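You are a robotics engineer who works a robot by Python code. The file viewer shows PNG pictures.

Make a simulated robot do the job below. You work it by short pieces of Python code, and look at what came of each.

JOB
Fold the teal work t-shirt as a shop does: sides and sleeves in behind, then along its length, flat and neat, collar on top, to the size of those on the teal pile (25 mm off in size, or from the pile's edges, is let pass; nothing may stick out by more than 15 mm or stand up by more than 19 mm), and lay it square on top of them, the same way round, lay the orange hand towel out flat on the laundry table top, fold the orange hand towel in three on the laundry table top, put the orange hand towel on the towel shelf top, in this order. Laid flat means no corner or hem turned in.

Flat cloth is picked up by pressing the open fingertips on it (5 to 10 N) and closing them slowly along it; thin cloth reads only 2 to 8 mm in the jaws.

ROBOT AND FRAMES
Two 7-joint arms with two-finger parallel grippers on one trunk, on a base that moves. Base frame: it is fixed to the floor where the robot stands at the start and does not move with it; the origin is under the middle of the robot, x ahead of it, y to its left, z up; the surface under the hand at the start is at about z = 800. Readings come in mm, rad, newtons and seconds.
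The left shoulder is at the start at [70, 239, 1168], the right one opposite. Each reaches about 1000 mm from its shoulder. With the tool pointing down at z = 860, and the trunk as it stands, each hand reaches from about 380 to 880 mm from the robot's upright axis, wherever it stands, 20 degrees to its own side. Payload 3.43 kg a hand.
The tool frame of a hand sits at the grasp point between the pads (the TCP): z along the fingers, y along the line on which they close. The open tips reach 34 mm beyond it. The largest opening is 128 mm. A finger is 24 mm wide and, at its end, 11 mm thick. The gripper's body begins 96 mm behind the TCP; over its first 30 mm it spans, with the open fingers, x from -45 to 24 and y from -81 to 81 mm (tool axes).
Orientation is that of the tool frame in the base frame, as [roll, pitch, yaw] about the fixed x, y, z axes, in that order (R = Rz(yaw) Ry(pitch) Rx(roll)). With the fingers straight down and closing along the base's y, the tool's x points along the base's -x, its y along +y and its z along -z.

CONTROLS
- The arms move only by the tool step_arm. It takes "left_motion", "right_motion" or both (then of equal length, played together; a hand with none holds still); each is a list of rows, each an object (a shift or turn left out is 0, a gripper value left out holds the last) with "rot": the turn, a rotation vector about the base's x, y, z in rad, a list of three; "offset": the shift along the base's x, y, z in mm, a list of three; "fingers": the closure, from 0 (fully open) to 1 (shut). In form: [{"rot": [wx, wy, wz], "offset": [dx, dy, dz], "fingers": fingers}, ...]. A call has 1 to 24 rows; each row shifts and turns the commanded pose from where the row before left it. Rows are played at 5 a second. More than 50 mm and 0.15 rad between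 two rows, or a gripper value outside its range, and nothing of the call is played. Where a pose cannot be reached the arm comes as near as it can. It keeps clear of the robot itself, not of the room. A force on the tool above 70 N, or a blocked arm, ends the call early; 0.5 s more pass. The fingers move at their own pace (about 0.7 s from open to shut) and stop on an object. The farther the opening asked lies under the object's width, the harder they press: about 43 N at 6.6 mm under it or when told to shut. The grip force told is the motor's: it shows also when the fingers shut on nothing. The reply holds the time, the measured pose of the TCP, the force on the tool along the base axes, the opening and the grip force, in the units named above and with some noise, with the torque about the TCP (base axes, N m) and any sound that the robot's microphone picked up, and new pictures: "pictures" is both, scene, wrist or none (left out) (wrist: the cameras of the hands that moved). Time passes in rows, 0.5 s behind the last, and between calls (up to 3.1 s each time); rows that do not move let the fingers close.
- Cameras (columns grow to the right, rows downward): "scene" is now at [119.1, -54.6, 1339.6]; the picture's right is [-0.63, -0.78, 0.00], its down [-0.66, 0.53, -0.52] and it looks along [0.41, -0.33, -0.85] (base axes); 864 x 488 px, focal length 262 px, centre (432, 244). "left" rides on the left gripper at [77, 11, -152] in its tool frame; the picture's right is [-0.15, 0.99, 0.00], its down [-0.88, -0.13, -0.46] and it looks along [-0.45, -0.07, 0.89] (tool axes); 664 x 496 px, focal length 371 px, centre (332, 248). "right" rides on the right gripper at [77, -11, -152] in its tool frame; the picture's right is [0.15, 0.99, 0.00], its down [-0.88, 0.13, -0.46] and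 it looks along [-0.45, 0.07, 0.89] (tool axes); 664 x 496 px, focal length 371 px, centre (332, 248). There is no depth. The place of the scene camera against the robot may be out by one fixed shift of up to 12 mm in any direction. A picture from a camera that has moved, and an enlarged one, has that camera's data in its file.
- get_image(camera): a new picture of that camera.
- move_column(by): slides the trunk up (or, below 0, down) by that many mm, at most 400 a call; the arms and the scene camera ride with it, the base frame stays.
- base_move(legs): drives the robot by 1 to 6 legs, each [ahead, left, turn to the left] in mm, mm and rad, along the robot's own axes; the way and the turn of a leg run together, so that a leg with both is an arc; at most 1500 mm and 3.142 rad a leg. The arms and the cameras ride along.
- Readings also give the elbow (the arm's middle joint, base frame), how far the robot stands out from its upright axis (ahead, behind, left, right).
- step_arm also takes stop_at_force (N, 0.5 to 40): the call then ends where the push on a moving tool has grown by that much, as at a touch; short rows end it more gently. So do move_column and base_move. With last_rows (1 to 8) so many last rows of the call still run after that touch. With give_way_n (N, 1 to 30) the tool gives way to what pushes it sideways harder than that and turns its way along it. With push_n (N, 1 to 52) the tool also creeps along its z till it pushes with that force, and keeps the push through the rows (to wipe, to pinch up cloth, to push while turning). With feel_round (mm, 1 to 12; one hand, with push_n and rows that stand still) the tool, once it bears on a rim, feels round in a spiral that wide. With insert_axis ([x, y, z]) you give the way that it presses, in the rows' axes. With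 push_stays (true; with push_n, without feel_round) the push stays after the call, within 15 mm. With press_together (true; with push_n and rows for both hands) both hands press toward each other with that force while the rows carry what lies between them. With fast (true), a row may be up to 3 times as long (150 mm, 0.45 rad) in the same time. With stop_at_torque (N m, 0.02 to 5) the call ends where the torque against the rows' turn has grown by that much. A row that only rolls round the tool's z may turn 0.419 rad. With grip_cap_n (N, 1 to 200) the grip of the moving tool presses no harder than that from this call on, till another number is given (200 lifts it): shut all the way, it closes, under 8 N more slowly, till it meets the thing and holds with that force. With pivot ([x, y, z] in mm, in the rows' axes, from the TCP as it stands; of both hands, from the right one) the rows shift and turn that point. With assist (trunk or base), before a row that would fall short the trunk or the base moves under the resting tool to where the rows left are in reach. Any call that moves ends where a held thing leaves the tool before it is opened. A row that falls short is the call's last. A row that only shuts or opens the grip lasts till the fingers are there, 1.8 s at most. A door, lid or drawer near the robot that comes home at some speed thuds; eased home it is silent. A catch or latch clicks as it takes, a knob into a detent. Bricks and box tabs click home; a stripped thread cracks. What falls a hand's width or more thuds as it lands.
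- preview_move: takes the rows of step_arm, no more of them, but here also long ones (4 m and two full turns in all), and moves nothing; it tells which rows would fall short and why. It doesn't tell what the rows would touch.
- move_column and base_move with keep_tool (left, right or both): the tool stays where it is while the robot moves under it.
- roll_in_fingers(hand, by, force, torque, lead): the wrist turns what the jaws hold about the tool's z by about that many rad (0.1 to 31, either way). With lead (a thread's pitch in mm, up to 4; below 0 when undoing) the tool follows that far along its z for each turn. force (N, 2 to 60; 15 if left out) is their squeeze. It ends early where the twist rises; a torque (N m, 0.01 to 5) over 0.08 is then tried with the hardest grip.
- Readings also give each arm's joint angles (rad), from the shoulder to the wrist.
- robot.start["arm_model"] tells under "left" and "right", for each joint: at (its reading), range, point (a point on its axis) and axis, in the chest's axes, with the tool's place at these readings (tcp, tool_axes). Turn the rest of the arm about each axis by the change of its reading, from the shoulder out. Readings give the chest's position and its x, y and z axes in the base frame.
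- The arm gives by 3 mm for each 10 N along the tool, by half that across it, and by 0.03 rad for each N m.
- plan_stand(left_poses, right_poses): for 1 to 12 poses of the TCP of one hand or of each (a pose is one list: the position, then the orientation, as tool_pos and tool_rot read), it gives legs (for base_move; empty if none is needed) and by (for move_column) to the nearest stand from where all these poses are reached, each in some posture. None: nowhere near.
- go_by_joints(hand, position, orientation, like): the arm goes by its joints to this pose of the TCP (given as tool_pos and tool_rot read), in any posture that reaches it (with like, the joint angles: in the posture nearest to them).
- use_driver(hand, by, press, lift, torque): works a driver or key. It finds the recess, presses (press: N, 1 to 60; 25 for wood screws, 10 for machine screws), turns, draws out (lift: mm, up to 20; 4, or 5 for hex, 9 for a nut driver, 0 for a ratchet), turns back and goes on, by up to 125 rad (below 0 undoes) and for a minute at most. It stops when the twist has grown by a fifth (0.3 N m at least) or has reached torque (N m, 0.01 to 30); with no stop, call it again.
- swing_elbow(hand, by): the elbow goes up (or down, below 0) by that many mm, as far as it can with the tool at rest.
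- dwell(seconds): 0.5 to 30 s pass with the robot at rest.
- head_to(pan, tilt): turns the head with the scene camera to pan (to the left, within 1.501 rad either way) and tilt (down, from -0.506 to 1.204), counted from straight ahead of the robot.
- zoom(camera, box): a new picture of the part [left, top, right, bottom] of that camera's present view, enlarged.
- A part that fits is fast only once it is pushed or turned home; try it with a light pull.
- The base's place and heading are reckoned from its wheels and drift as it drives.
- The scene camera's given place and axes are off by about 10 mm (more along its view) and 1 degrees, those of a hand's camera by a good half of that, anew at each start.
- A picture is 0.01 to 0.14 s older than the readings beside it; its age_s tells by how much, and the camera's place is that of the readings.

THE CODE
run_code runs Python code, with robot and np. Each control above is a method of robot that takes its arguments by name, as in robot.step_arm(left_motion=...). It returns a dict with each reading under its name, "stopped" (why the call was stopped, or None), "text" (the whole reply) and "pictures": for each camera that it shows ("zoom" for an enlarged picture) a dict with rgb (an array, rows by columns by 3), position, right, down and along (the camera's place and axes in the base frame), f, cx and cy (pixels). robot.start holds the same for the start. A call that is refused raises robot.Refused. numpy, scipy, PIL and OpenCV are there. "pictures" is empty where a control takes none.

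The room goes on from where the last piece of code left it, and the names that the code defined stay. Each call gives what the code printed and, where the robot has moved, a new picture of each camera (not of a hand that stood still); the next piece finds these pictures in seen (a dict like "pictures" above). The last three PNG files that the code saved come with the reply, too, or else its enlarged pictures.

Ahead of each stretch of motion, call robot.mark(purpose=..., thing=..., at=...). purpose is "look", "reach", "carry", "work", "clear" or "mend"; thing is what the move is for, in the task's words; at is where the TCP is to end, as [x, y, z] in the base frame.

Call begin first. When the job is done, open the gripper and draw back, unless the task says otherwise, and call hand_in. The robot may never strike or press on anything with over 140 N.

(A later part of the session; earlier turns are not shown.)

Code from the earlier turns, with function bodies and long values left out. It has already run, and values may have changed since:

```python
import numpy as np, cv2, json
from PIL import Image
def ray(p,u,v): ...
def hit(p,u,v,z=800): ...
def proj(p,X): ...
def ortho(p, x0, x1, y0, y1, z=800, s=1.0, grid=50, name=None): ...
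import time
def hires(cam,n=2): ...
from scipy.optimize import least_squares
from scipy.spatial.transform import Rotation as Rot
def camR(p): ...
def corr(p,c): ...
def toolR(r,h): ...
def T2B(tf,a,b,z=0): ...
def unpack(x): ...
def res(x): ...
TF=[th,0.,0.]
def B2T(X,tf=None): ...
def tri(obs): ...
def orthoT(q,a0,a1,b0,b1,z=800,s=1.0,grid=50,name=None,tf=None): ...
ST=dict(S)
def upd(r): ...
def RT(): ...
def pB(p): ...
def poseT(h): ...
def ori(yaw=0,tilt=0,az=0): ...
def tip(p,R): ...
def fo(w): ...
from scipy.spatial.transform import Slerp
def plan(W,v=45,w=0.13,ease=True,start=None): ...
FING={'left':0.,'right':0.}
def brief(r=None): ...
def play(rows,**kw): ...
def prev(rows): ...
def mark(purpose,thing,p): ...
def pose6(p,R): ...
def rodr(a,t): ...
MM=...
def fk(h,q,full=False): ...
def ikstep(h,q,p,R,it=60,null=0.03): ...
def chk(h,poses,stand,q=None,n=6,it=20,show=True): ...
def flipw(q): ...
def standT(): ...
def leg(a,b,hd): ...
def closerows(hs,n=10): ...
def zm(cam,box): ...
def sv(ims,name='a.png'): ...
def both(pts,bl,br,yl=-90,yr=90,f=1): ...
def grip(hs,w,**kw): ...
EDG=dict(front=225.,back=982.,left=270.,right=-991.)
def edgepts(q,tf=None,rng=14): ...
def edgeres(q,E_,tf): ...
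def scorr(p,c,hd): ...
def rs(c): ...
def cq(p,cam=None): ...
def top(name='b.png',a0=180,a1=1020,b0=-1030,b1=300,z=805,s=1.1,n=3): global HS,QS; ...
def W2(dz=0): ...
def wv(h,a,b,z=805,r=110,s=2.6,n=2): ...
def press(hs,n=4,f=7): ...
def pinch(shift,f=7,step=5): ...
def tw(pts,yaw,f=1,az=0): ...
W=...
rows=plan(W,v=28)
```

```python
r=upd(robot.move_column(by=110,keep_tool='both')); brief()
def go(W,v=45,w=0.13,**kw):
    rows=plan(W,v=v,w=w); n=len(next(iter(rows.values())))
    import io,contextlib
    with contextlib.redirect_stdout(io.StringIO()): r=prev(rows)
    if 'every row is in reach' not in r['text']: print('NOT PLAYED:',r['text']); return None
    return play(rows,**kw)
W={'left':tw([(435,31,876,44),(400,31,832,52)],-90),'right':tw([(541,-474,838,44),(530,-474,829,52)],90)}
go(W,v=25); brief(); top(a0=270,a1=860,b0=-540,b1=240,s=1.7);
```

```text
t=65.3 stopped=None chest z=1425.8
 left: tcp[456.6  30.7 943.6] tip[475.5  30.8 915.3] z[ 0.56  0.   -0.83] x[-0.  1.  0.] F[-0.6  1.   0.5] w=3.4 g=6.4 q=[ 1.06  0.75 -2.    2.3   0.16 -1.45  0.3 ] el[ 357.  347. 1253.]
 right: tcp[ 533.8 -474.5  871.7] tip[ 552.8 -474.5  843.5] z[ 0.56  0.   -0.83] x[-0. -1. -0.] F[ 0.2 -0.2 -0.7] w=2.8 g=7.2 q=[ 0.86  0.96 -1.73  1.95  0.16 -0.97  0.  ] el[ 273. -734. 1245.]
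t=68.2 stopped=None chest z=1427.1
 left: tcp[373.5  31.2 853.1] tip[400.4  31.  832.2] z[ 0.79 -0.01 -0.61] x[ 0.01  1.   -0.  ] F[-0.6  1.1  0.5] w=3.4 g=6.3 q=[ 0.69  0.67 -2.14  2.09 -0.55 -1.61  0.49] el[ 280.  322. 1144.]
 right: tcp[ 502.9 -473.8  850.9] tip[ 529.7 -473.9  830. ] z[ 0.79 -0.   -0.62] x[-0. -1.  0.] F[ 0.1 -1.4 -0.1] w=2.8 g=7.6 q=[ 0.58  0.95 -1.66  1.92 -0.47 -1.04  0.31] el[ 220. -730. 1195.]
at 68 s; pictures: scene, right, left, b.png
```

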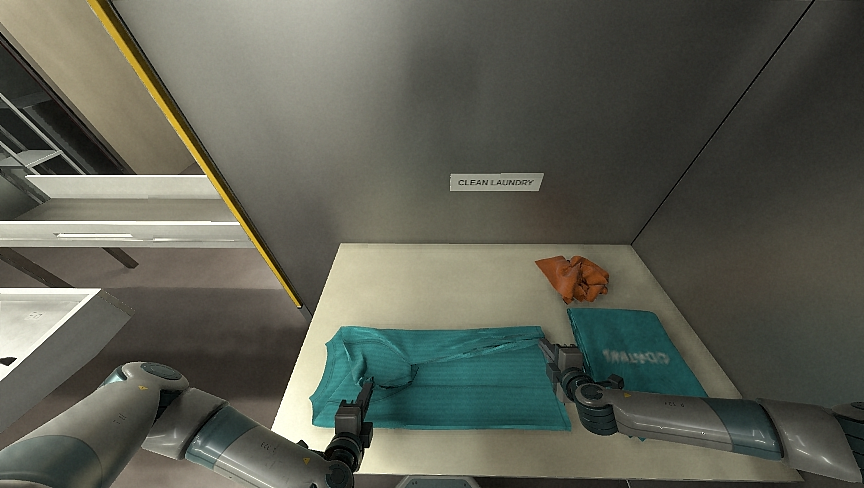

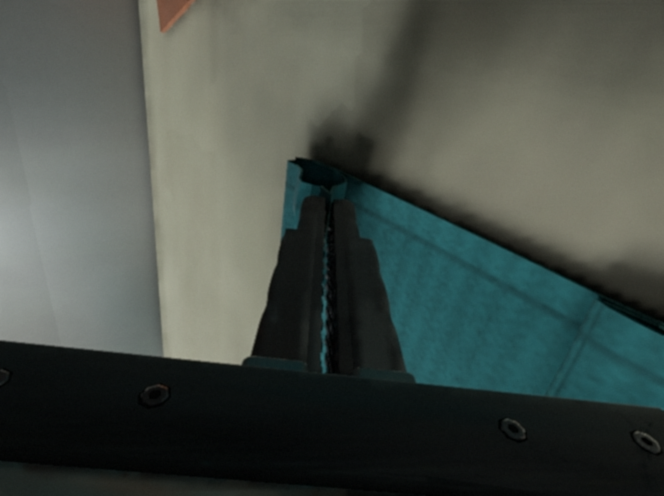

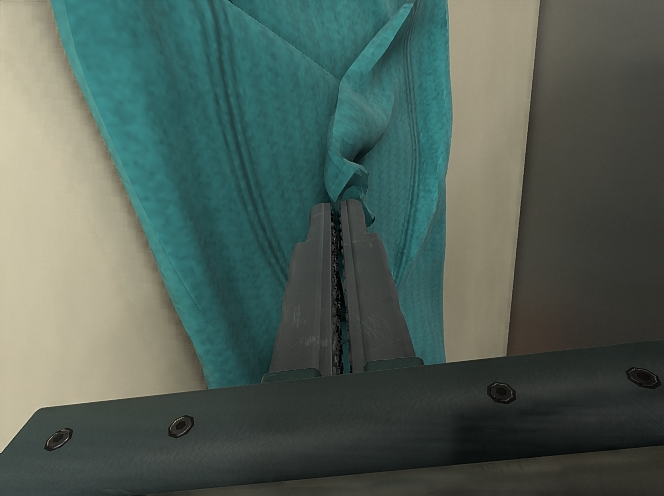

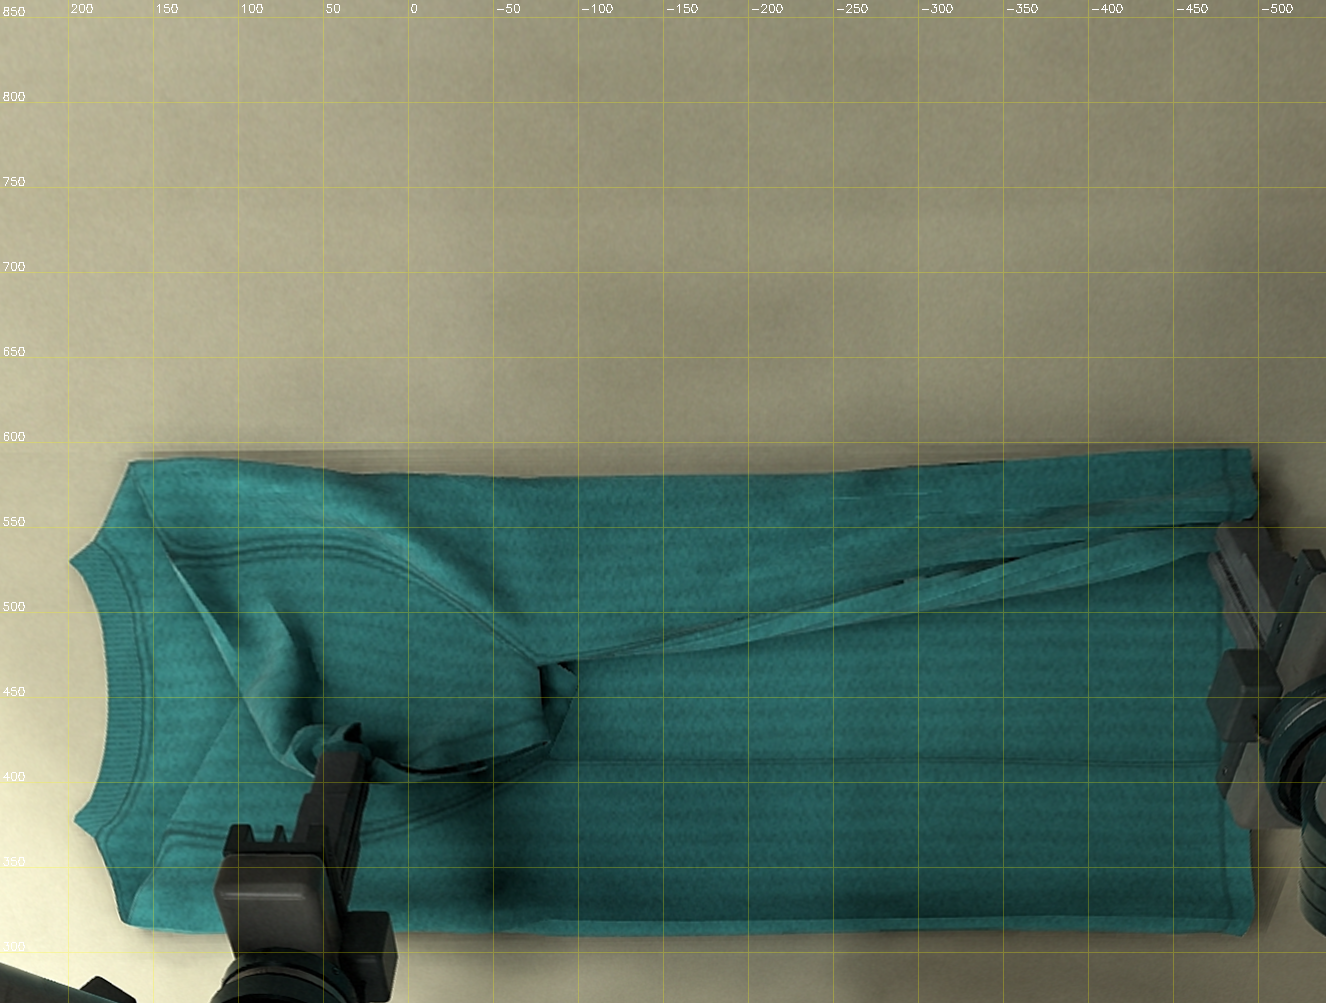

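```python
go({'right':tw([(516,-474,827,52)],90)},v=15)
mark('clear','teal work t-shirt',(350,31,930))
W={'left':tw([(365,31,850,50),(360,31,915,35)],-90,f=fo(32)),'right':tw([(480,-474,845,50),(465,-474,915,35)],90,f=fo(32))}
rows=plan(W,v=25)
for h in rows:
    for x in rows[h]: x['fingers']=fo(32)
    rows[h]=[dict(offset=[0,0,2],fingers=fo(32)),dict(offset=[0,0,2],fingers=fo(32)),dict(offset=[0,0,0],fingers=fo(32))]+rows[h]
prev(rows); play(rows); brief(); top(a0=270,a1=700,b0=-540,b1=240,s=1.7);
```

```text
10 rows: every row is in reach
t=73.1 stopped=None chest z=1427.6
 left: tcp[341.3  30.6 947.5] tip[360.7  30.7 919.6] z[ 0.57  0.   -0.82] x[-0.  1.  0.] F[-0.5  1.   0.3] w=32.5 g=0.0 q=[ 0.77  0.77 -1.98  2.49 -0.13 -1.72  0.27] el[ 290.  354. 1184.]
 right: tcp[ 445.7 -473.9  946.8] tip[ 465.2 -473.8  918.9] z[ 0.57  0.   -0.82] x[ 0. -1. -0.] F[-0.1 -0.8 -1.1] w=31.8 g=0.1 q=[ 0.78  1.12 -1.68  2.31  0.07 -1.18  0.02] el[ 219. -773. 1273.]
at 73 s; pictures: scene, right, left, b.png
```

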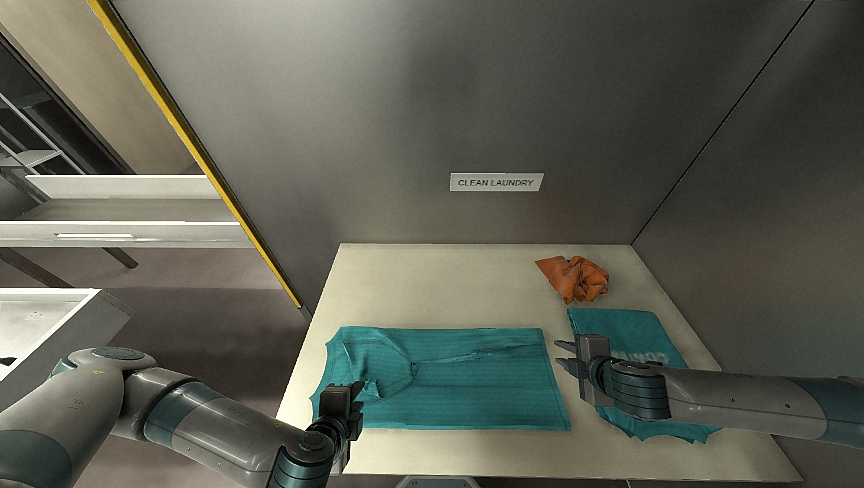

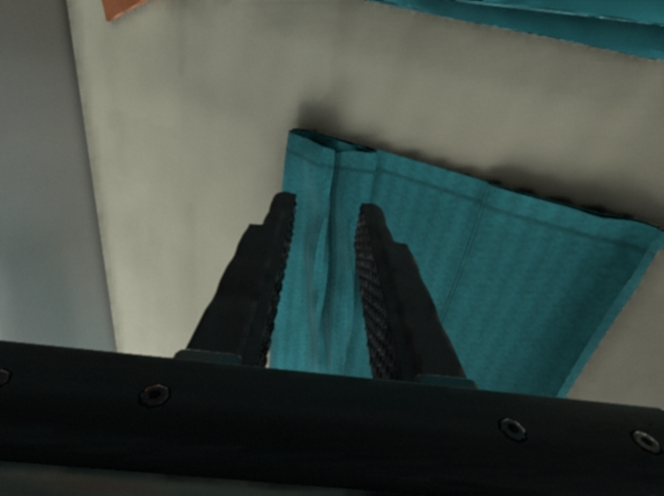

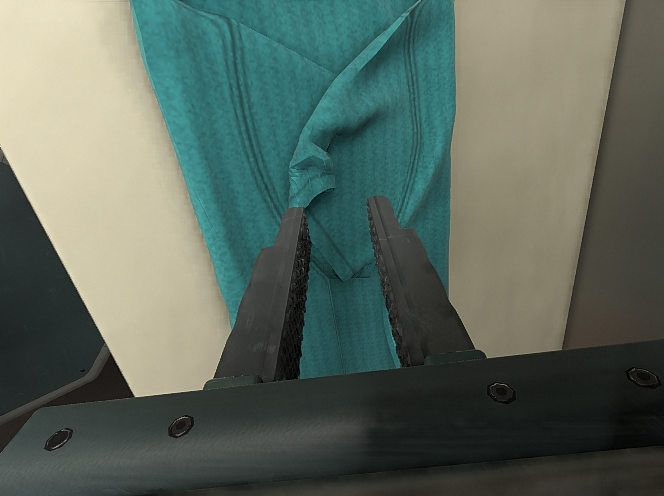

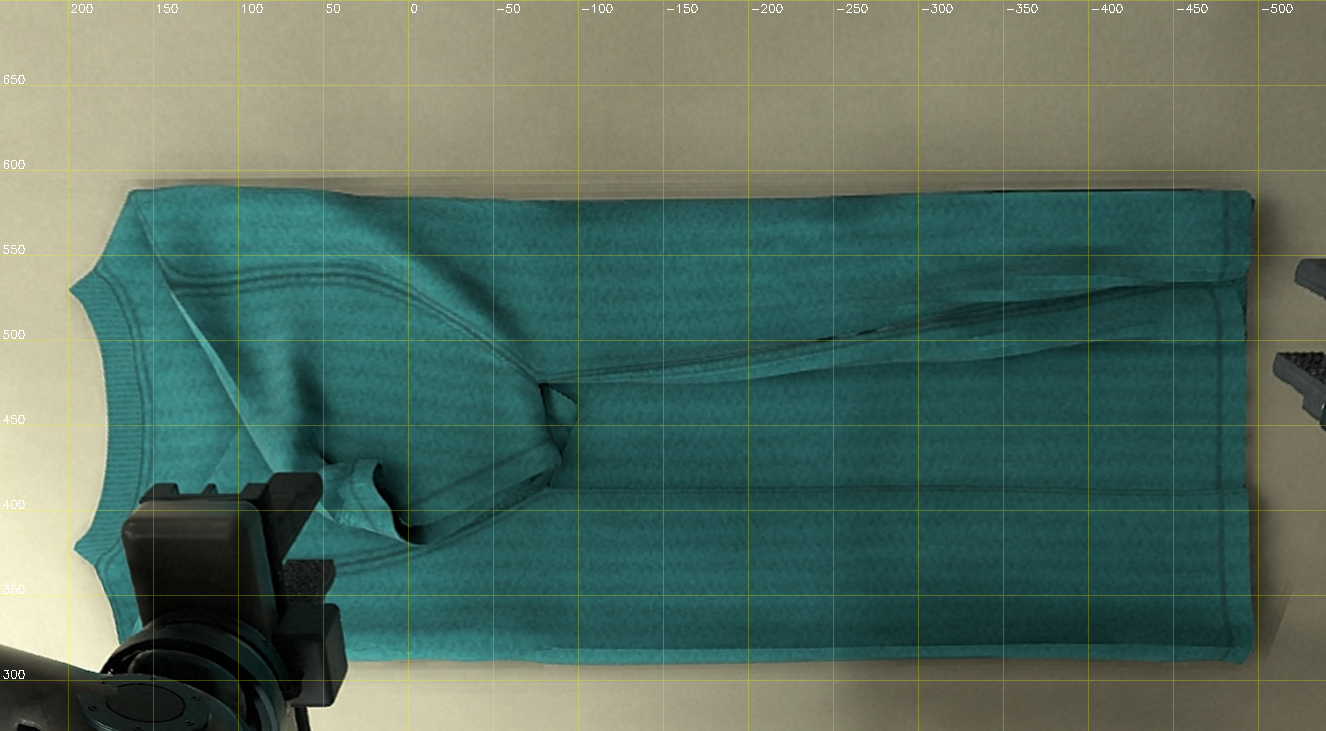

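```python
sv([zm('left',[230,80,430,230]),zm('right',[250,100,450,250])],'a.png')
sv([zm('scene',[325,335,435,410]),zm('scene',[440,310,560,380])],'b.png')
qs=cq(seen['scene'],'scene'); ql=cq(seen['left'],'left'); qr=cq(seen['right'],'right')
def fromtop(a,b,z=805): return proj(QS,pB((a,b,z)))
X,e=tri([(QS,*fromtop(428,19)),(ql,334,176)]); print(B2T(X).round(),e)
X,e=tri([(QS,*fromtop(533,-494)),(qr,335,152)]); print(B2T(X).round(),e)
```

```text
[428.  19. 815.] [4.3, 4.5]
[ 525. -486.  825.] [1.1, 1.4]
at 73 s; pictures: a.png, b.png
```

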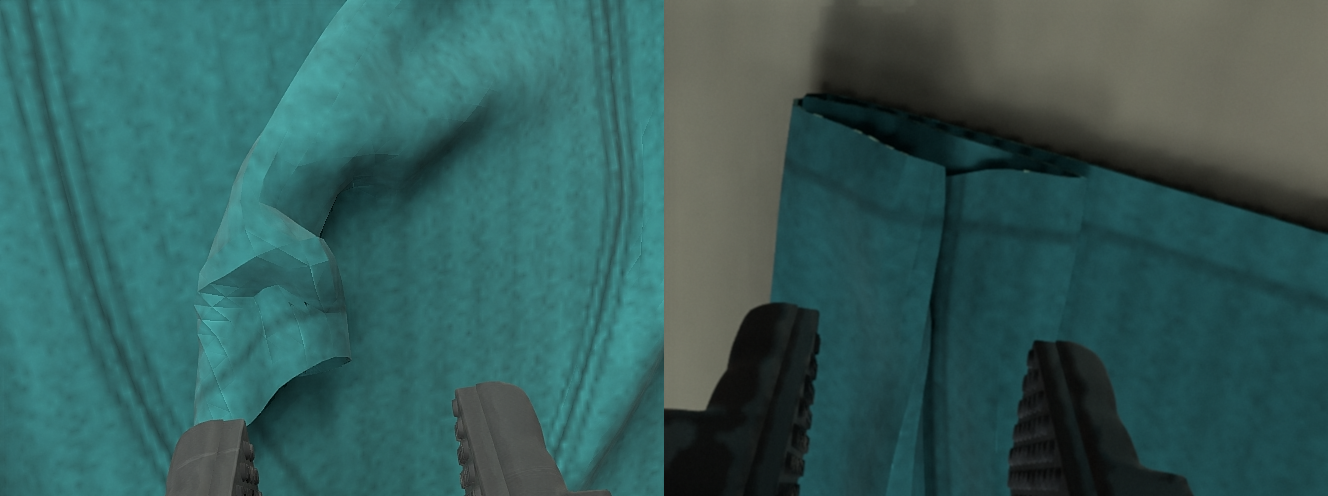

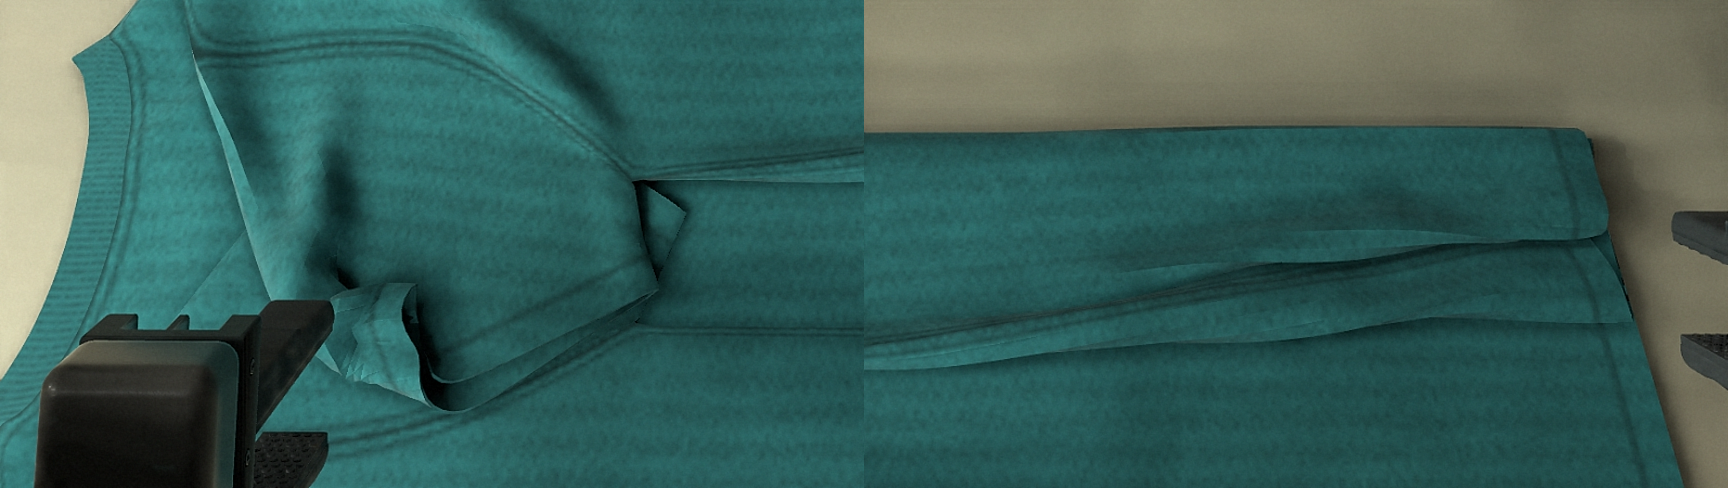

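```python
def gam(p,g=0.55): return (255*(p['rgb']/255.)**g).astype(np.uint8)
sv([gam(zm('right',[280,105,390,187])),gam(zm('scene',[520,315,570,375]))],'a.png')
```

```text
at 73 s; pictures: a.png
```

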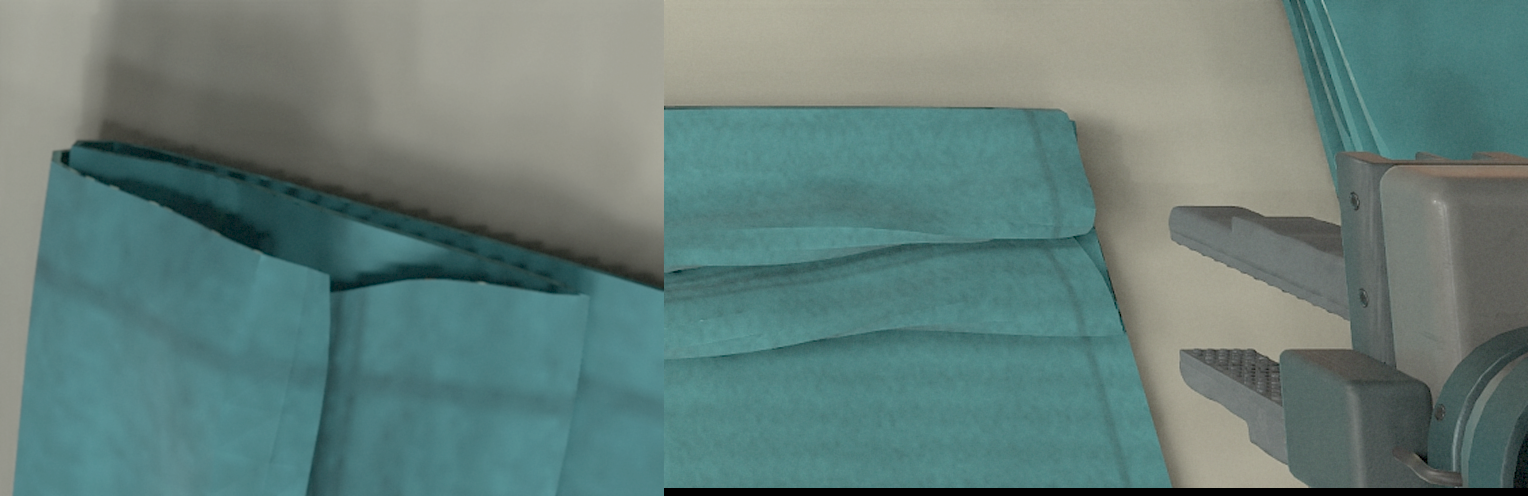

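```python
from scipy.ndimage import gaussian_filter,uniform_filter,median_filter
def stereo(q1,q2,a0,a1,b0,b1,zs,s=1.5,win=7,lo=1.0,hi=4):
    sc=[]
    def g(q,z):
        im=orthoT(q,a0,a1,b0,b1,z=z,s=s,grid=0).astype(np.float32)[...,1]; im=np.log(im+8)
        return gaussian_filter(im,lo*s)-gaussian_filter(im,hi*s)
    for z in zs:
        A,B=g(q1,z),g(q2,z); f=lambda x:gaussian_filter(x,win*s)
        sc.append(f(A*B)/np.sqrt(f(A*A)*f(B*B)+1e-12))
    sc=np.array(sc); return np.array(zs)[sc.argmax(0)],sc.max(0)
def showz(Z,Cf,q,a0,a1,b0,b1,zr,s=1.5,thr=0.35,step=20):
    im=orthoT(q,a0,a1,b0,b1,z=float(np.median(Z[Cf>thr])) if (Cf>thr).any() else 805,s=s,grid=50)
    col=cv2.applyColorMap(np.clip((Z-zr[0])/(zr[1]-zr[0])*255,0,255).astype(np.uint8),cv2.COLORMAP_JET)[...,::-1].copy(); col[Cf<thr]=40
    for i in range(int(step*s/2),Z.shape[0],int(step*s)):
        for j in range(0,Z.shape[1]-10,int(step*s)):
            if Cf[i,j+8]>thr: cv2.putText(col,str(int(Z[i,j+8]-800)),(j,i+4),cv2.FONT_HERSHEY_SIMPLEX,0.38,(0,0,0),1)
    return np.hstack([im,col])
HL=cq(hires('left',3)); HR=cq(hires('right',3))
Z,Cf=stereo(QS,HL,300,610,-140,130,np.arange(794,845,1.0)); a=showz(Z,Cf,HL,300,610,-140,130,(800,835))
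Z,Cf=stereo(QS,HR,300,610,-520,-250,np.arange(794,845,1.0)); b=showz(Z,Cf,HR,300,610,-520,-250,(800,835))
Image.fromarray(np.vstack([a,b])).save('a.png')
```

```text
at 73 s; pictures: a.png
```

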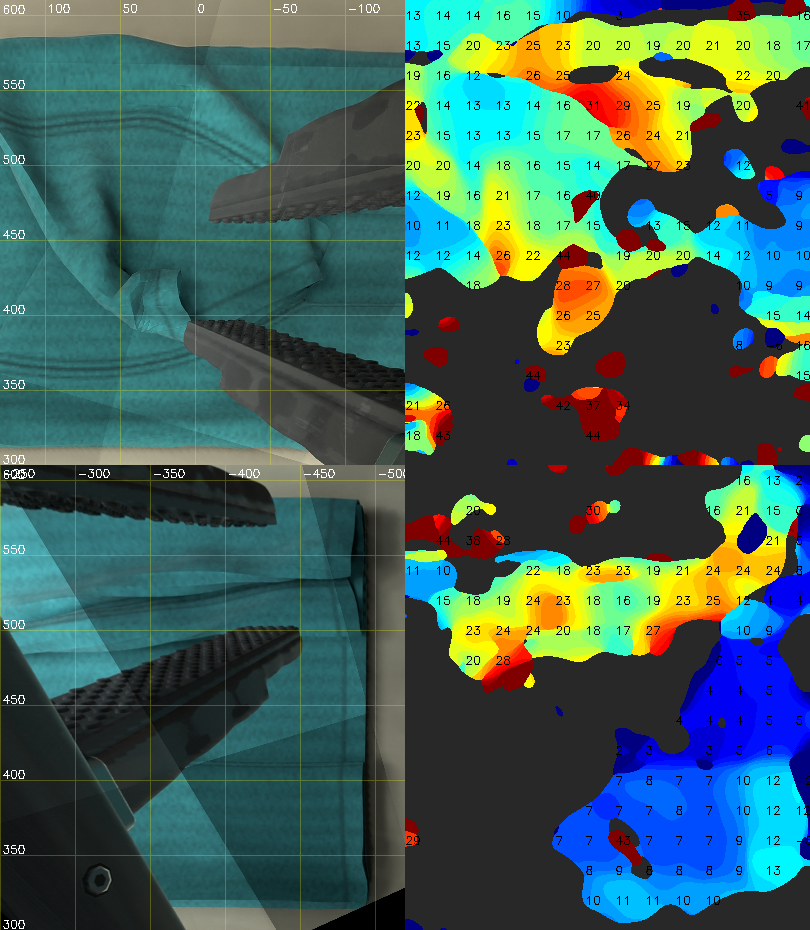

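```python
mark('mend','teal work t-shirt',(345,36,848))
W={'left':tw([(440,28,870,10),(460,27,835,0),(460,27,816,0)],-90,f=fo(14)),'right':tw([(510,-472,870,10),(523,-472,835,0),(523,-472,809.5,0)],90,f=fo(26))}
go(W,v=30)
W={'left':tw([(420,30,814,0),(345,36,813,0)],-90,f=fo(14))}
rows=plan(W,v=14); n=len(rows['left'])
rows['right']=[dict(offset=[0,0,0],fingers=fo(w)) for w in ([22,18,13]+[13]*(n-3))]
play(rows); grip(['right'],0); brief()
sv([zm('left',[180,80,480,300]),zm('right',[220,110,440,275])],'a.png'); top(a0=270,a1=700,b0=-540,b1=240,s=1.7);
```

```text
t=82.9 stopped=None chest z=1427.9
 left: tcp[345.2  35.9 847.4] tip[345.2  36.  813.4] z[ 0.  0. -1.] x[0. 1. 0.] F[0.3 0.1 0.2] w=14.4 g=0.0 q=[ 0.9   0.75 -1.87  2.12  0.71 -1.25  0.02] el[ 327.  348. 1214.]
 right: tcp[ 522.5 -471.1  843.7] tip[ 522.6 -471.   809.7] z[ 0.  0. -1.] x[-0. -1. -0.] F[-0.  -0.8  0.9] w=3.1 g=6.0 q=[ 1.01  0.83 -1.72  1.65  1.09 -1.06 -0.59] el[ 334. -694. 1258.]
at 83 s; pictures: scene, right, left, a.png, b.png
```

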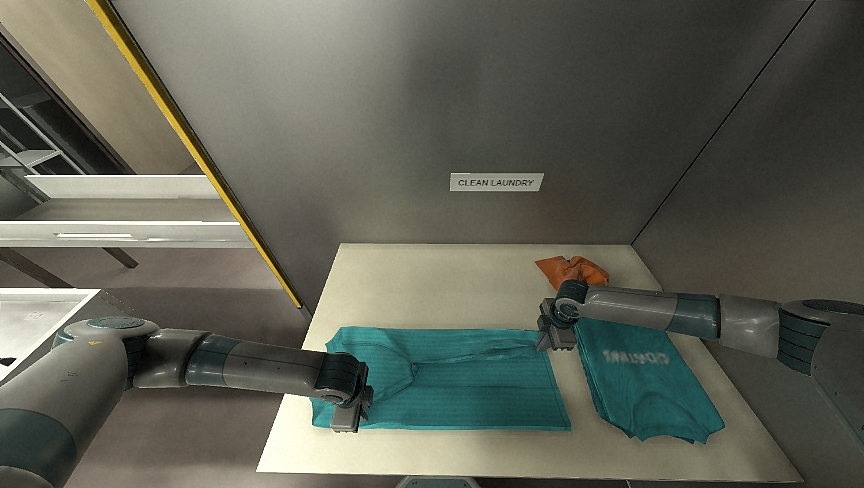

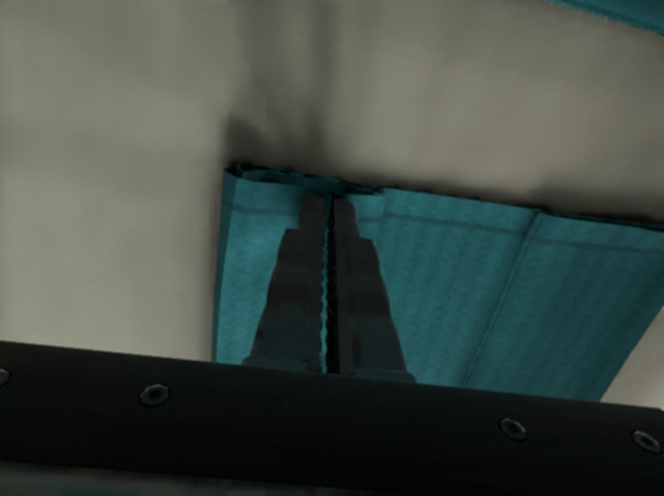

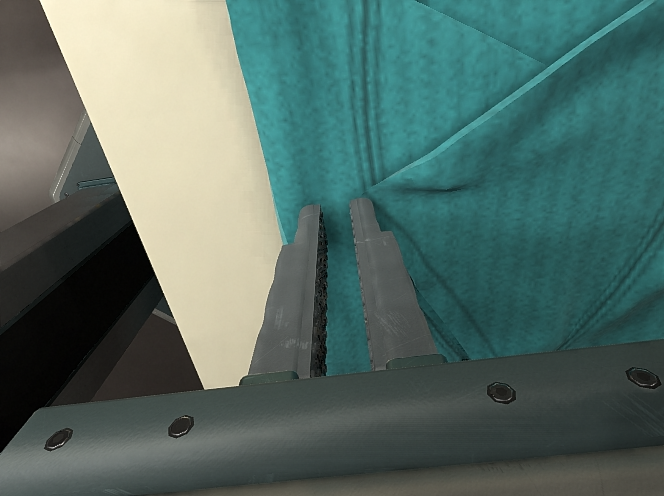

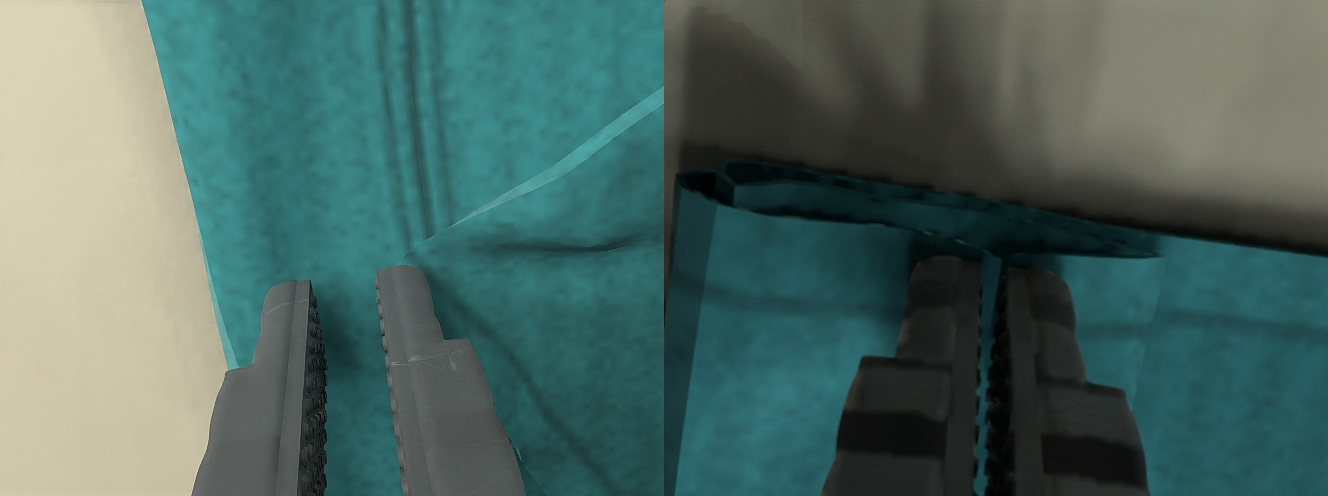

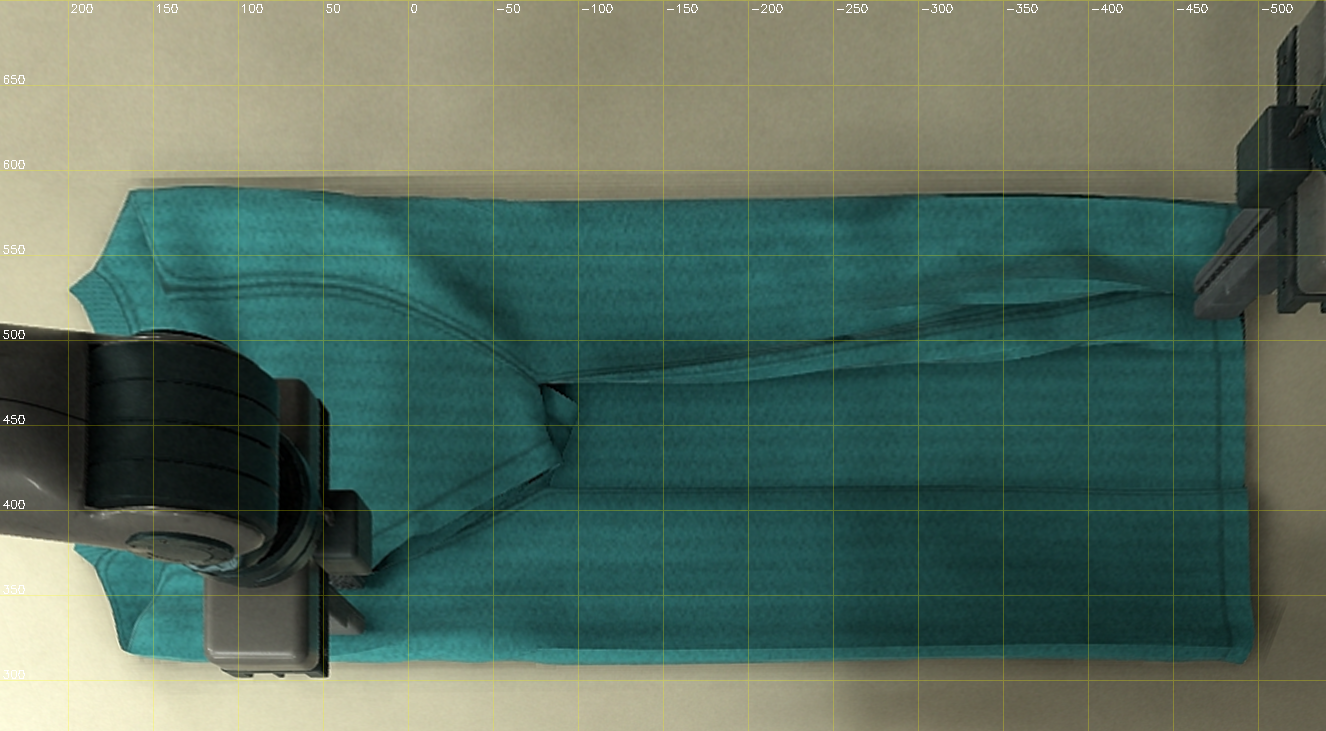

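```python
dv=(RT()@[-4,0,0]).round(2).tolist()
play({'right':[dict(offset=dv,fingers=fo(w)) for w in(13,21,29)]+[dict(offset=[0,0,0],fingers=fo(29))]})
mark('clear','teal work t-shirt',(510,-471,930))
go({'left':tw([(345,30,860,0),(360,0,900,0)],-90,f=fo(34)),'right':tw([(511,-471,860,0),(515,-471,900,0)],90,f=fo(34))},v=30); brief()
top(a0=270,a1=700,b0=-540,b1=240,s=1.7)
def segd(p1,p2,q1,q2):
    t=np.linspace(0,1,9)[:,None]; A=p1+(p2-p1)*t; B=q1+(q2-q1)*t
    return np.linalg.norm(A[:,None]-B[None],axis=2).min()
def caps(h,q,stand,cz):
    p,R,pts,_=fk(h,q,True); Rz=Rot.from_euler('z',stand[2]).as_matrix(); f=lambda x:Rz@(x+[4,0,0])+[stand[0],stand[1],cz]
    return [(f(pts[1]),f(pts[3]),62),(f(pts[3]),f(pts[5]),52),(f(pts[5]),f(p-110*R[:,2]),45),(f(p-112*R[:,2]-10*R[:,0]+55*R[:,1]),f(p-112*R[:,2]-10*R[:,0]-55*R[:,1]),36),(f(p-160*R[:,2]),f(p-160*R[:,2]+80*R[:,0]),28),(f(p-90*R[:,2]),f(p+25*R[:,2]),18)]
def sim(seq,q0=None,n=3,it=14,show=False):
    """seq: [(stand,cz,{hand:(p,R)})]"""
    q={h:np.array(ST[h+'_joint angles'] if q0 is None else q0[h]) for h in('left','right')}; out=[]
    for stand,cz,T_ in seq:
        Rz=Rot.from_euler('z',-stand[2]).as_matrix(); em=0; mg=9; jj=''
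        for h,(p,R) in T_.items():
            pc=Rz@(np.array(p,float)-[stand[0],stand[1],cz])-[4,0,0]; p0,R0_=fk(h,q[h]); sl=Slerp([0,1],Rot.from_matrix([R0_,Rz@R]))
            for u in np.linspace(0,1,n+1)[1:]: q[h],e,er=ikstep(h,q[h],p0+(pc-p0)*u,sl(u).as_matrix(),it+(16 if u==1 else 0))
            em=max(em,e+100*er); m=np.minimum(q[h]-MM[h]['rng'][:,0],MM[h]['rng'][:,1]-q[h])
            if m.min()<mg: mg=m.min(); jj=h[0]+str(m.argmin()+1)
        A,B=caps('left',q['left'],stand,cz),caps('right',q['right'],stand,cz)
        cl=min(segd(a[0],a[1],b[0],b[1])-a[2]-b[2] for a in A for b in B)
        out.append((round(em),round(mg,2),jj,round(cl)))
        if show: print(np.round(stand,2),cz,out[-1],'elbows',A[0][1].round(),B[0][1].round(),q['left'].round(1),q['right'].round(1))
    return out,q
def pair(b,z,t,an=340,af=558,near='left'):
    R=ori(0,t,-90); far='right' if near=='left' else 'left'
    return {near:(tip((an,b,z),R),R),far:(tip((af,b,z),R),R)}
for near in('left','right'):
  for st,cz in[((0,-165,0),1427),((0,-165,0),1330),((-60,-165,0),1300),((0,-400,0),1427),((0,100,0),1427),((0,-100,0.4),1400)]:
    print(near,st,cz,sim([(st,cz,pair(*k,near=near)) for k in[(-470,803,0),(-163,1080,10),(128,835,35),(145,810,0)]])[0])
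```

```text
t=85.6 stopped=None chest z=1427.4
 left: tcp[359.9   0.1 934. ] tip[359.8  -0.  900. ] z[-0. -0. -1.] x[-0.01  1.   -0.  ] F[ 0.3 -0.5  0.3] w=34.4 g=0.1 q=[ 1.02  0.71 -1.79  2.27  0.87 -1.43  0.09] el[ 361.  333. 1240.]
 right: tcp[ 515.4 -471.   933.9] tip[ 515.4 -471.1  899.9] z[ 0. -0. -1.] x[-0. -1.  0.] F[ 0.8 -0.4 -1.8] w=34.1 g=0.1 q=[ 1.14  0.92 -1.7   1.86  1.15 -1.21 -0.53] el[ 328. -722. 1303.]
left (0, -165, 0) 1427 [(45, np.float64(0.0), 'l2', 53), (0, np.float64(0.09), 'l4', 65), (457, np.float64(0.0), 'r2', 284), (201, np.float64(0.0), 'r2', 127)]
left (0, -165, 0) 1330 [(26, np.float64(0.0), 'l2', 53), (0, np.float64(0.06), 'l4', 65), (394, np.float64(0.0), 'r2', 252), (198, np.float64(0.0), 'r2', 155)]
left (-60, -165, 0) 1300 [(27, np.float64(0.0), 'l2', 44), (0, np.float64(0.22), 'l4', 65), (395, np.float64(0.03), 'r2', 249), (305, np.float64(0.0), 'r2', 227)]
left (0, -400, 0) 1427 [(0, np.float64(0.44), 'l6', 65), (38, np.float64(0.0), 'l4', 51), (678, np.float64(0.05), 'r2', 313), (574, np.float64(0.03), 'r2', 308)]
left (0, 100, 0) 1427 [(657, np.float64(0.0), 'l2', 301), (0, np.float64(0.14), 'l2', 65), (0, np.float64(0.09), 'r2', 65), (0, np.float64(0.47), 'l6', 65)]
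left (0, -100, 0.4) 1400 [(388, np.float64(0.0), 'l2', 213), (0, np.float64(0.24), 'l2', 65), (41, np.float64(0.0), 'r2', 83), (720, np.float64(0.0), 'r6', 216)]
right (0, -165, 0) 1427 [(225, np.float64(0.0), 'l2', 139), (0, np.float64(0.28), 'r4', 65), (376, np.float64(0.0), 'r2', 105), (46, np.float64(0.0), 'r2', 52)]
right (0, -165, 0) 1330 [(146, np.float64(0.0), 'l2', 120), (0, np.float64(0.25), 'r4', 65), (307, np.float64(0.0), 'r2', 40), (30, np.float64(0.0), 'r2', 51)]
right (-60, -165, 0) 1300 [(308, np.float64(0.0), 'l2', 225), (1059, np.float64(0.0), 'l1', 226), (1377, np.float64(0.0), 'r2', 286), (1378, np.float64(0.0), 'r2', 286)]
right (0, -400, 0) 1427 [(0, np.float64(0.43), 'l2', 65), (12, np.float64(0.0), 'r2', 56), (767, np.float64(0.0), 'r2', 303), (527, np.float64(0.0), 'r2', 298)]
right (0, 100, 0) 1427 [(604, np.float64(0.0), 'l2', 301), (1178, np.float64(0.0), 'r4', 317), (1358, np.float64(0.0), 'l1', 310), (1453, np.float64(0.0), 'l1', 306)]
right (0, -100, 0.4) 1400 [(627, np.float64(0.0), 'l2', 301), (68, np.float64(0.0), 'r4', 14), (0, np.float64(0.11), 'r2', -21), (0, np.float64(0.49), 'r2', 29)]
at 86 s; pictures: scene, right, left, b.png
```

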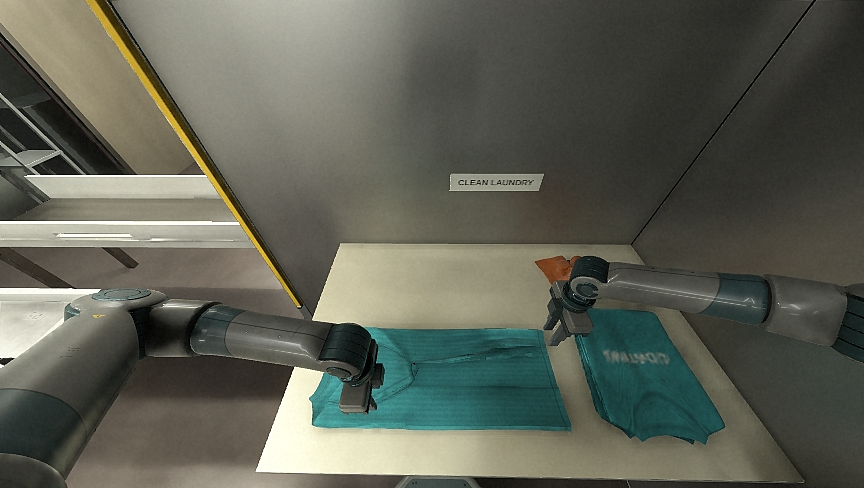

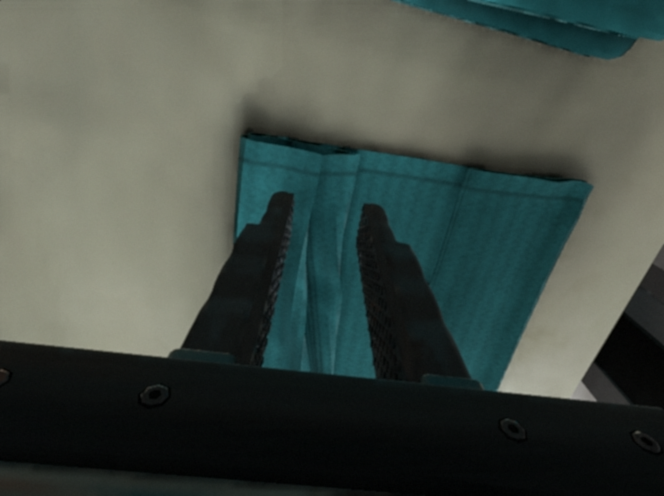

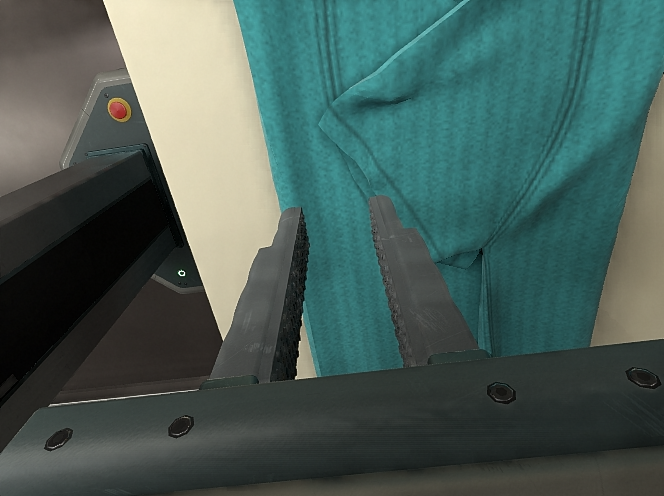

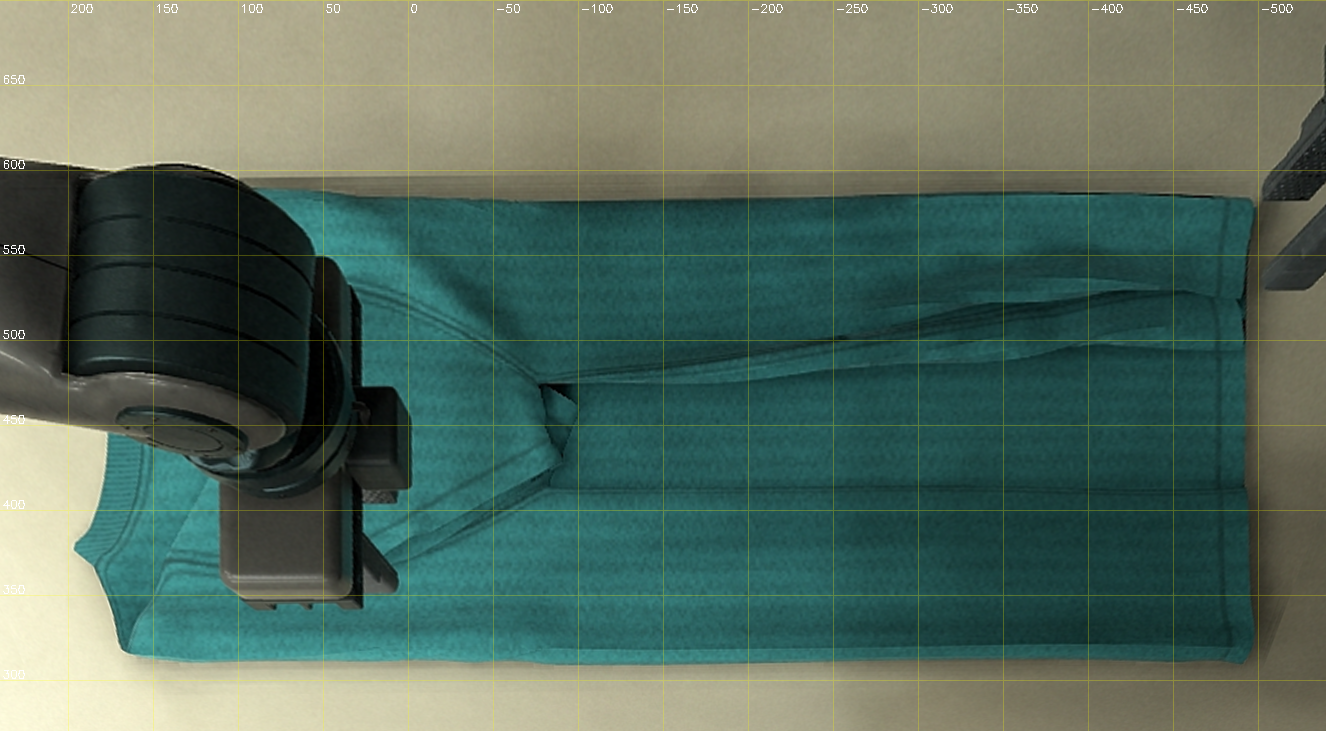

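```python
import itertools
t=time.time()
A_=[(-470,803,0),(-320,940,5),(-165,1075,10)]
for st in [(-60,-165,-0.3),(-60,-250,0),(-60,-330,0),(-100,-280,0),(-100,-200,-0.2),(-30,-330,0)]:
  for cz in (1427,):
    print('A',st,cz,[(e,float(m),j,c) for e,m,j,c in sim([(st,cz,pair(*k)) for k in A_])[0]])
B_=[(-165,1075,10),(-20,950,25),(128,835,40),(170,880,30),(145,810,0),(60,1000,0),(0,1190,0)]
for st in [(-60,100,0),(-60,170,0),(-100,130,0),(-60,60,0.2),(-60,200,-0.2),(-20,170,0)]:
  for cz in (1427,):
    print('B',st,cz,[(e,float(m),j,c) for e,m,j,c in sim([(st,cz,pair(*k)) for k in B_])[0]])
print(time.time()-t)
```

```text
A (-60, -165, -0.3) 1427 [(0, 0.25, 'l2', 1), (0, 0.47, 'r2', 53), (0, 0.03, 'l4', 65)]
A (-60, -250, 0) 1427 [(0, 0.17, 'l2', 50), (0, 0.53, 'l6', 65), (0, 0.14, 'l4', 65)]
A (-60, -330, 0) 1427 [(0, 0.37, 'l2', 62), (0, 0.42, 'l4', 65), (0, 0.09, 'l4', 65)]
A (-100, -280, 0) 1427 [(0, 0.23, 'l2', 39), (0, 0.55, 'r6', 65), (0, 0.21, 'r2', 65)]
A (-100, -200, -0.2) 1427 [(0, 0.23, 'l2', 4), (0, 0.47, 'r2', 49), (0, 0.11, 'r2', 64)]
A (-30, -330, 0) 1427 [(0, 0.37, 'l2', 65), (0, 0.35, 'l4', 65), (0, 0.01, 'l4', 65)]
B (-60, 100, 0) 1427 [(0, 0.17, 'l2', 65), (0, 0.4, 'r6', 65), (106, 0.05, 'r2', 72), (90, 0.0, 'r2', 93), (0, 0.41, 'r2', 65), (0, 0.47, 'l4', 65), (0, 0.43, 'l2', 65)]
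B (-60, 170, 0) 1427 [(0, 0.01, 'l2', 55), (0, 0.41, 'r6', 65), (0, 0.05, 'r2', 58), (0, 0.21, 'r2', 65), (0, 0.51, 'l6', 65), (0, 0.42, 'l2', 65), (0, 0.27, 'l2', 65)]
B (-100, 130, 0) 1427 [(0, 0.11, 'l2', 52), (0, 0.41, 'r6', 65), (92, 0.0, 'r2', 55), (57, 0.03, 'r2', 71), (0, 0.4, 'r2', 56), (0, 0.52, 'l2', 65), (0, 0.38, 'l2', 65)]
B (-60, 60, 0.2) 1427 [(0, 0.07, 'l2', 65), (0, 0.4, 'r6', 65), (29, 0.0, 'r2', 67), (98, 0.0, 'r2', 96), (1498, 0.0, 'r1', 345), (1232, 0.0, 'r1', 278), (1136, 0.0, 'r1', 171)]
B (-60, 200, -0.2) 1427 [(0, 0.16, 'l2', 30), (0, 0.41, 'r6', 65), (82, 0.0, 'r2', 58), (43, 0.0, 'r2', 69), (0, 0.35, 'r2', 47), (0, 0.51, 'l6', 65), (0, 0.41, 'l2', 61)]
B (-20, 170, 0) 1427 [(7, 0.0, 'l2', 60), (0, 0.4, 'r6', 65), (0, 0.19, 'r2', 65), (0, 0.27, 'r2', 65), (0, 0.47, 'l6', 65), (0, 0.39, 'l2', 65), (0, 0.24, 'l2', 65)]
2.5544116497039795
at 86 s; pictures: none, as the robot has not moved
```

```python
brief()
def fmt(o): return [(e,float(m),j,c) for e,m,j,c in o]
for sa,sb in [((-70,-290,0),(-50,150,0)),((-60,-270,0),(-40,160,0))]:
    cz=1427; ap=(-125,1045,15)
    seq=[(sa,cz,pair(*k)) for k in[(-470,803,0),(-320,940,5),(-170,1070,10),ap]]
    seq+=[(tuple(np.array(sa)*(1-u)+np.array(sb)*u),cz,pair(*ap)) for u in(0.2,0.4,0.7,1)]
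    seq+=[(sb,cz,pair(*k)) for k in[(-20,960,25),(128,835,38),(160,880,25),(145,810,0)]]
    print(sa,sb,fmt(sim(seq)[0]))
```

```text
t=85.6 stopped=None chest z=1427.4
 left: tcp[359.9   0.1 934. ] tip[359.8  -0.  900. ] z[-0. -0. -1.] x[-0.01  1.   -0.  ] F[ 0.3 -0.5  0.3] w=34.4 g=0.1 q=[ 1.02  0.71 -1.79  2.27  0.87 -1.43  0.09] el[ 361.  333. 1240.]
 right: tcp[ 515.4 -471.   933.9] tip[ 515.4 -471.1  899.9] z[ 0. -0. -1.] x[-0. -1.  0.] F[ 0.8 -0.4 -1.8] w=34.1 g=0.1 q=[ 1.14  0.92 -1.7   1.86  1.15 -1.21 -0.53] el[ 328. -722. 1303.]
(-70, -290, 0) (-50, 150, 0) [(0, 0.26, 'l2', 53), (0, 0.51, 'l4', 65), (0, 0.15, 'l4', 65), (0, 0.02, 'r2', 65), (0, 0.18, 'l4', 65), (0, 0.26, 'l4', 65), (0, 0.46, 'r6', 65), (0, 0.2, 'l2', 65), (0, 0.41, 'r6', 65), (0, 0.07, 'r2', 65), (0, 0.27, 'r2', 65), (0, 0.51, 'l6', 65)]
(-60, -270, 0) (-40, 160, 0) [(0, 0.22, 'l2', 54), (0, 0.52, 'l4', 65), (0, 0.13, 'l4', 65), (0, 0.1, 'r2', 65), (0, 0.16, 'l4', 65), (0, 0.26, 'l4', 65), (0, 0.46, 'r6', 65), (0, 0.18, 'l2', 65), (0, 0.4, 'r6', 65), (0, 0.15, 'r2', 65), (0, 0.31, 'r2', 65), (0, 0.5, 'l6', 65)]
at 86 s; pictures: none, as the robot has not moved
```

```python
mark('reach','teal work t-shirt',(340,-470,840))
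r=upd(robot.base_move(legs=[leg(-60,-270,0)],keep_tool='right')); print(r['stopped'],standT())
def pw(lst,f,an=340,af=557):
    W={'left':[],'right':[]}
    for b,z,t in lst:
        for h,(p,R) in pair(b,z,t,an,af).items(): W[h].append((p,R,f))
    return W
go(pw([(-470,860,0)],fo(36))); brief()
def reg(q=None):
    """table frame from the table's edges in the scene picture"""
    global QS
    q=q or cq(hires('scene',2)); E_=edgepts(q,rng=22)
    so=least_squares(lambda t:np.r_[edgeres(q,E_,t)/2,(t-np.array(TF))/[0.02,20,20]],np.array(TF),loss='soft_l1',x_scale=[.002,1,1])
    rr=edgeres(q,E_,so.x); print('reg',so.x,{e:(sum(y[0]==e for y in E_),float(np.round(np.median([x for x,y in zip(rr,E_) if y[0]==e] or [np.nan]),1))) for e in EDG}); return so.x
tf=reg()
sv([wv('left',380,-470,r=100),wv('right',560,-470,r=100)])
```

```text
None [ -60.356 -268.252   -0.   ]
t=92.3 stopped=None chest z=1427.5
 left: tcp[ 339.3 -471.   893.6] tip[ 339.1 -471.   859.6] z[-0. -0. -1.] x[-1.  0.  0.] F[0.  0.  0.6] w=34.4 g=0.0 q=[ 0.72 -0.18 -1.44  1.43  0.7  -1.68  1.5 ] el[ 289. -135. 1119.]
 right: tcp[ 557.2 -471.2  895.1] tip[ 557.  -471.1  861.1] z[-0.  0. -1.] x[-1. -0.  0.] F[-0.3 -0.6 -0.9] w=37.1 g=0.0 q=[ 1.01  0.57 -1.46  1.45  1.12 -1.32  0.91] el[ 334. -709. 1230.]
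Traceback (most recent call last):
  File "code36", line 14, in reg
    so=least_squares(lambda t:np.r_[edgeres(q,E_,t)/2,(t-np.array(TF))/[0.02,20,20]],np.array(TF),loss='soft_l1',x_scale=[.002,1,1])
  File "code36", line 14, in <lambda>
    so=least_squares(lambda t:np.r_[edgeres(q,E_,t)/2,(t-np.array(TF))/[0.02,20,20]],np.array(TF),loss='soft_l1',x_scale=[.002,1,1])
                                    ~~~~~~~^^^^^^^^
  File "code21", line 25, in edgeres
    X=B2T(hit(q,u,v,800),tf); r.append((X[0] if e in('front','back') else X[1])-EDG[e])
  File "code5", line 5, in B2T
    t,a0,b0=tf or TF; X=np.array(X,float)
            ^^^^^^^^
ValueError: The truth value of an array with more than one element is ambiguous. Use a.any() or a.all()
at 92 s; pictures: scene, right, left, 237_zoom.png, 238_zoom.png, 239_zoom.png
```

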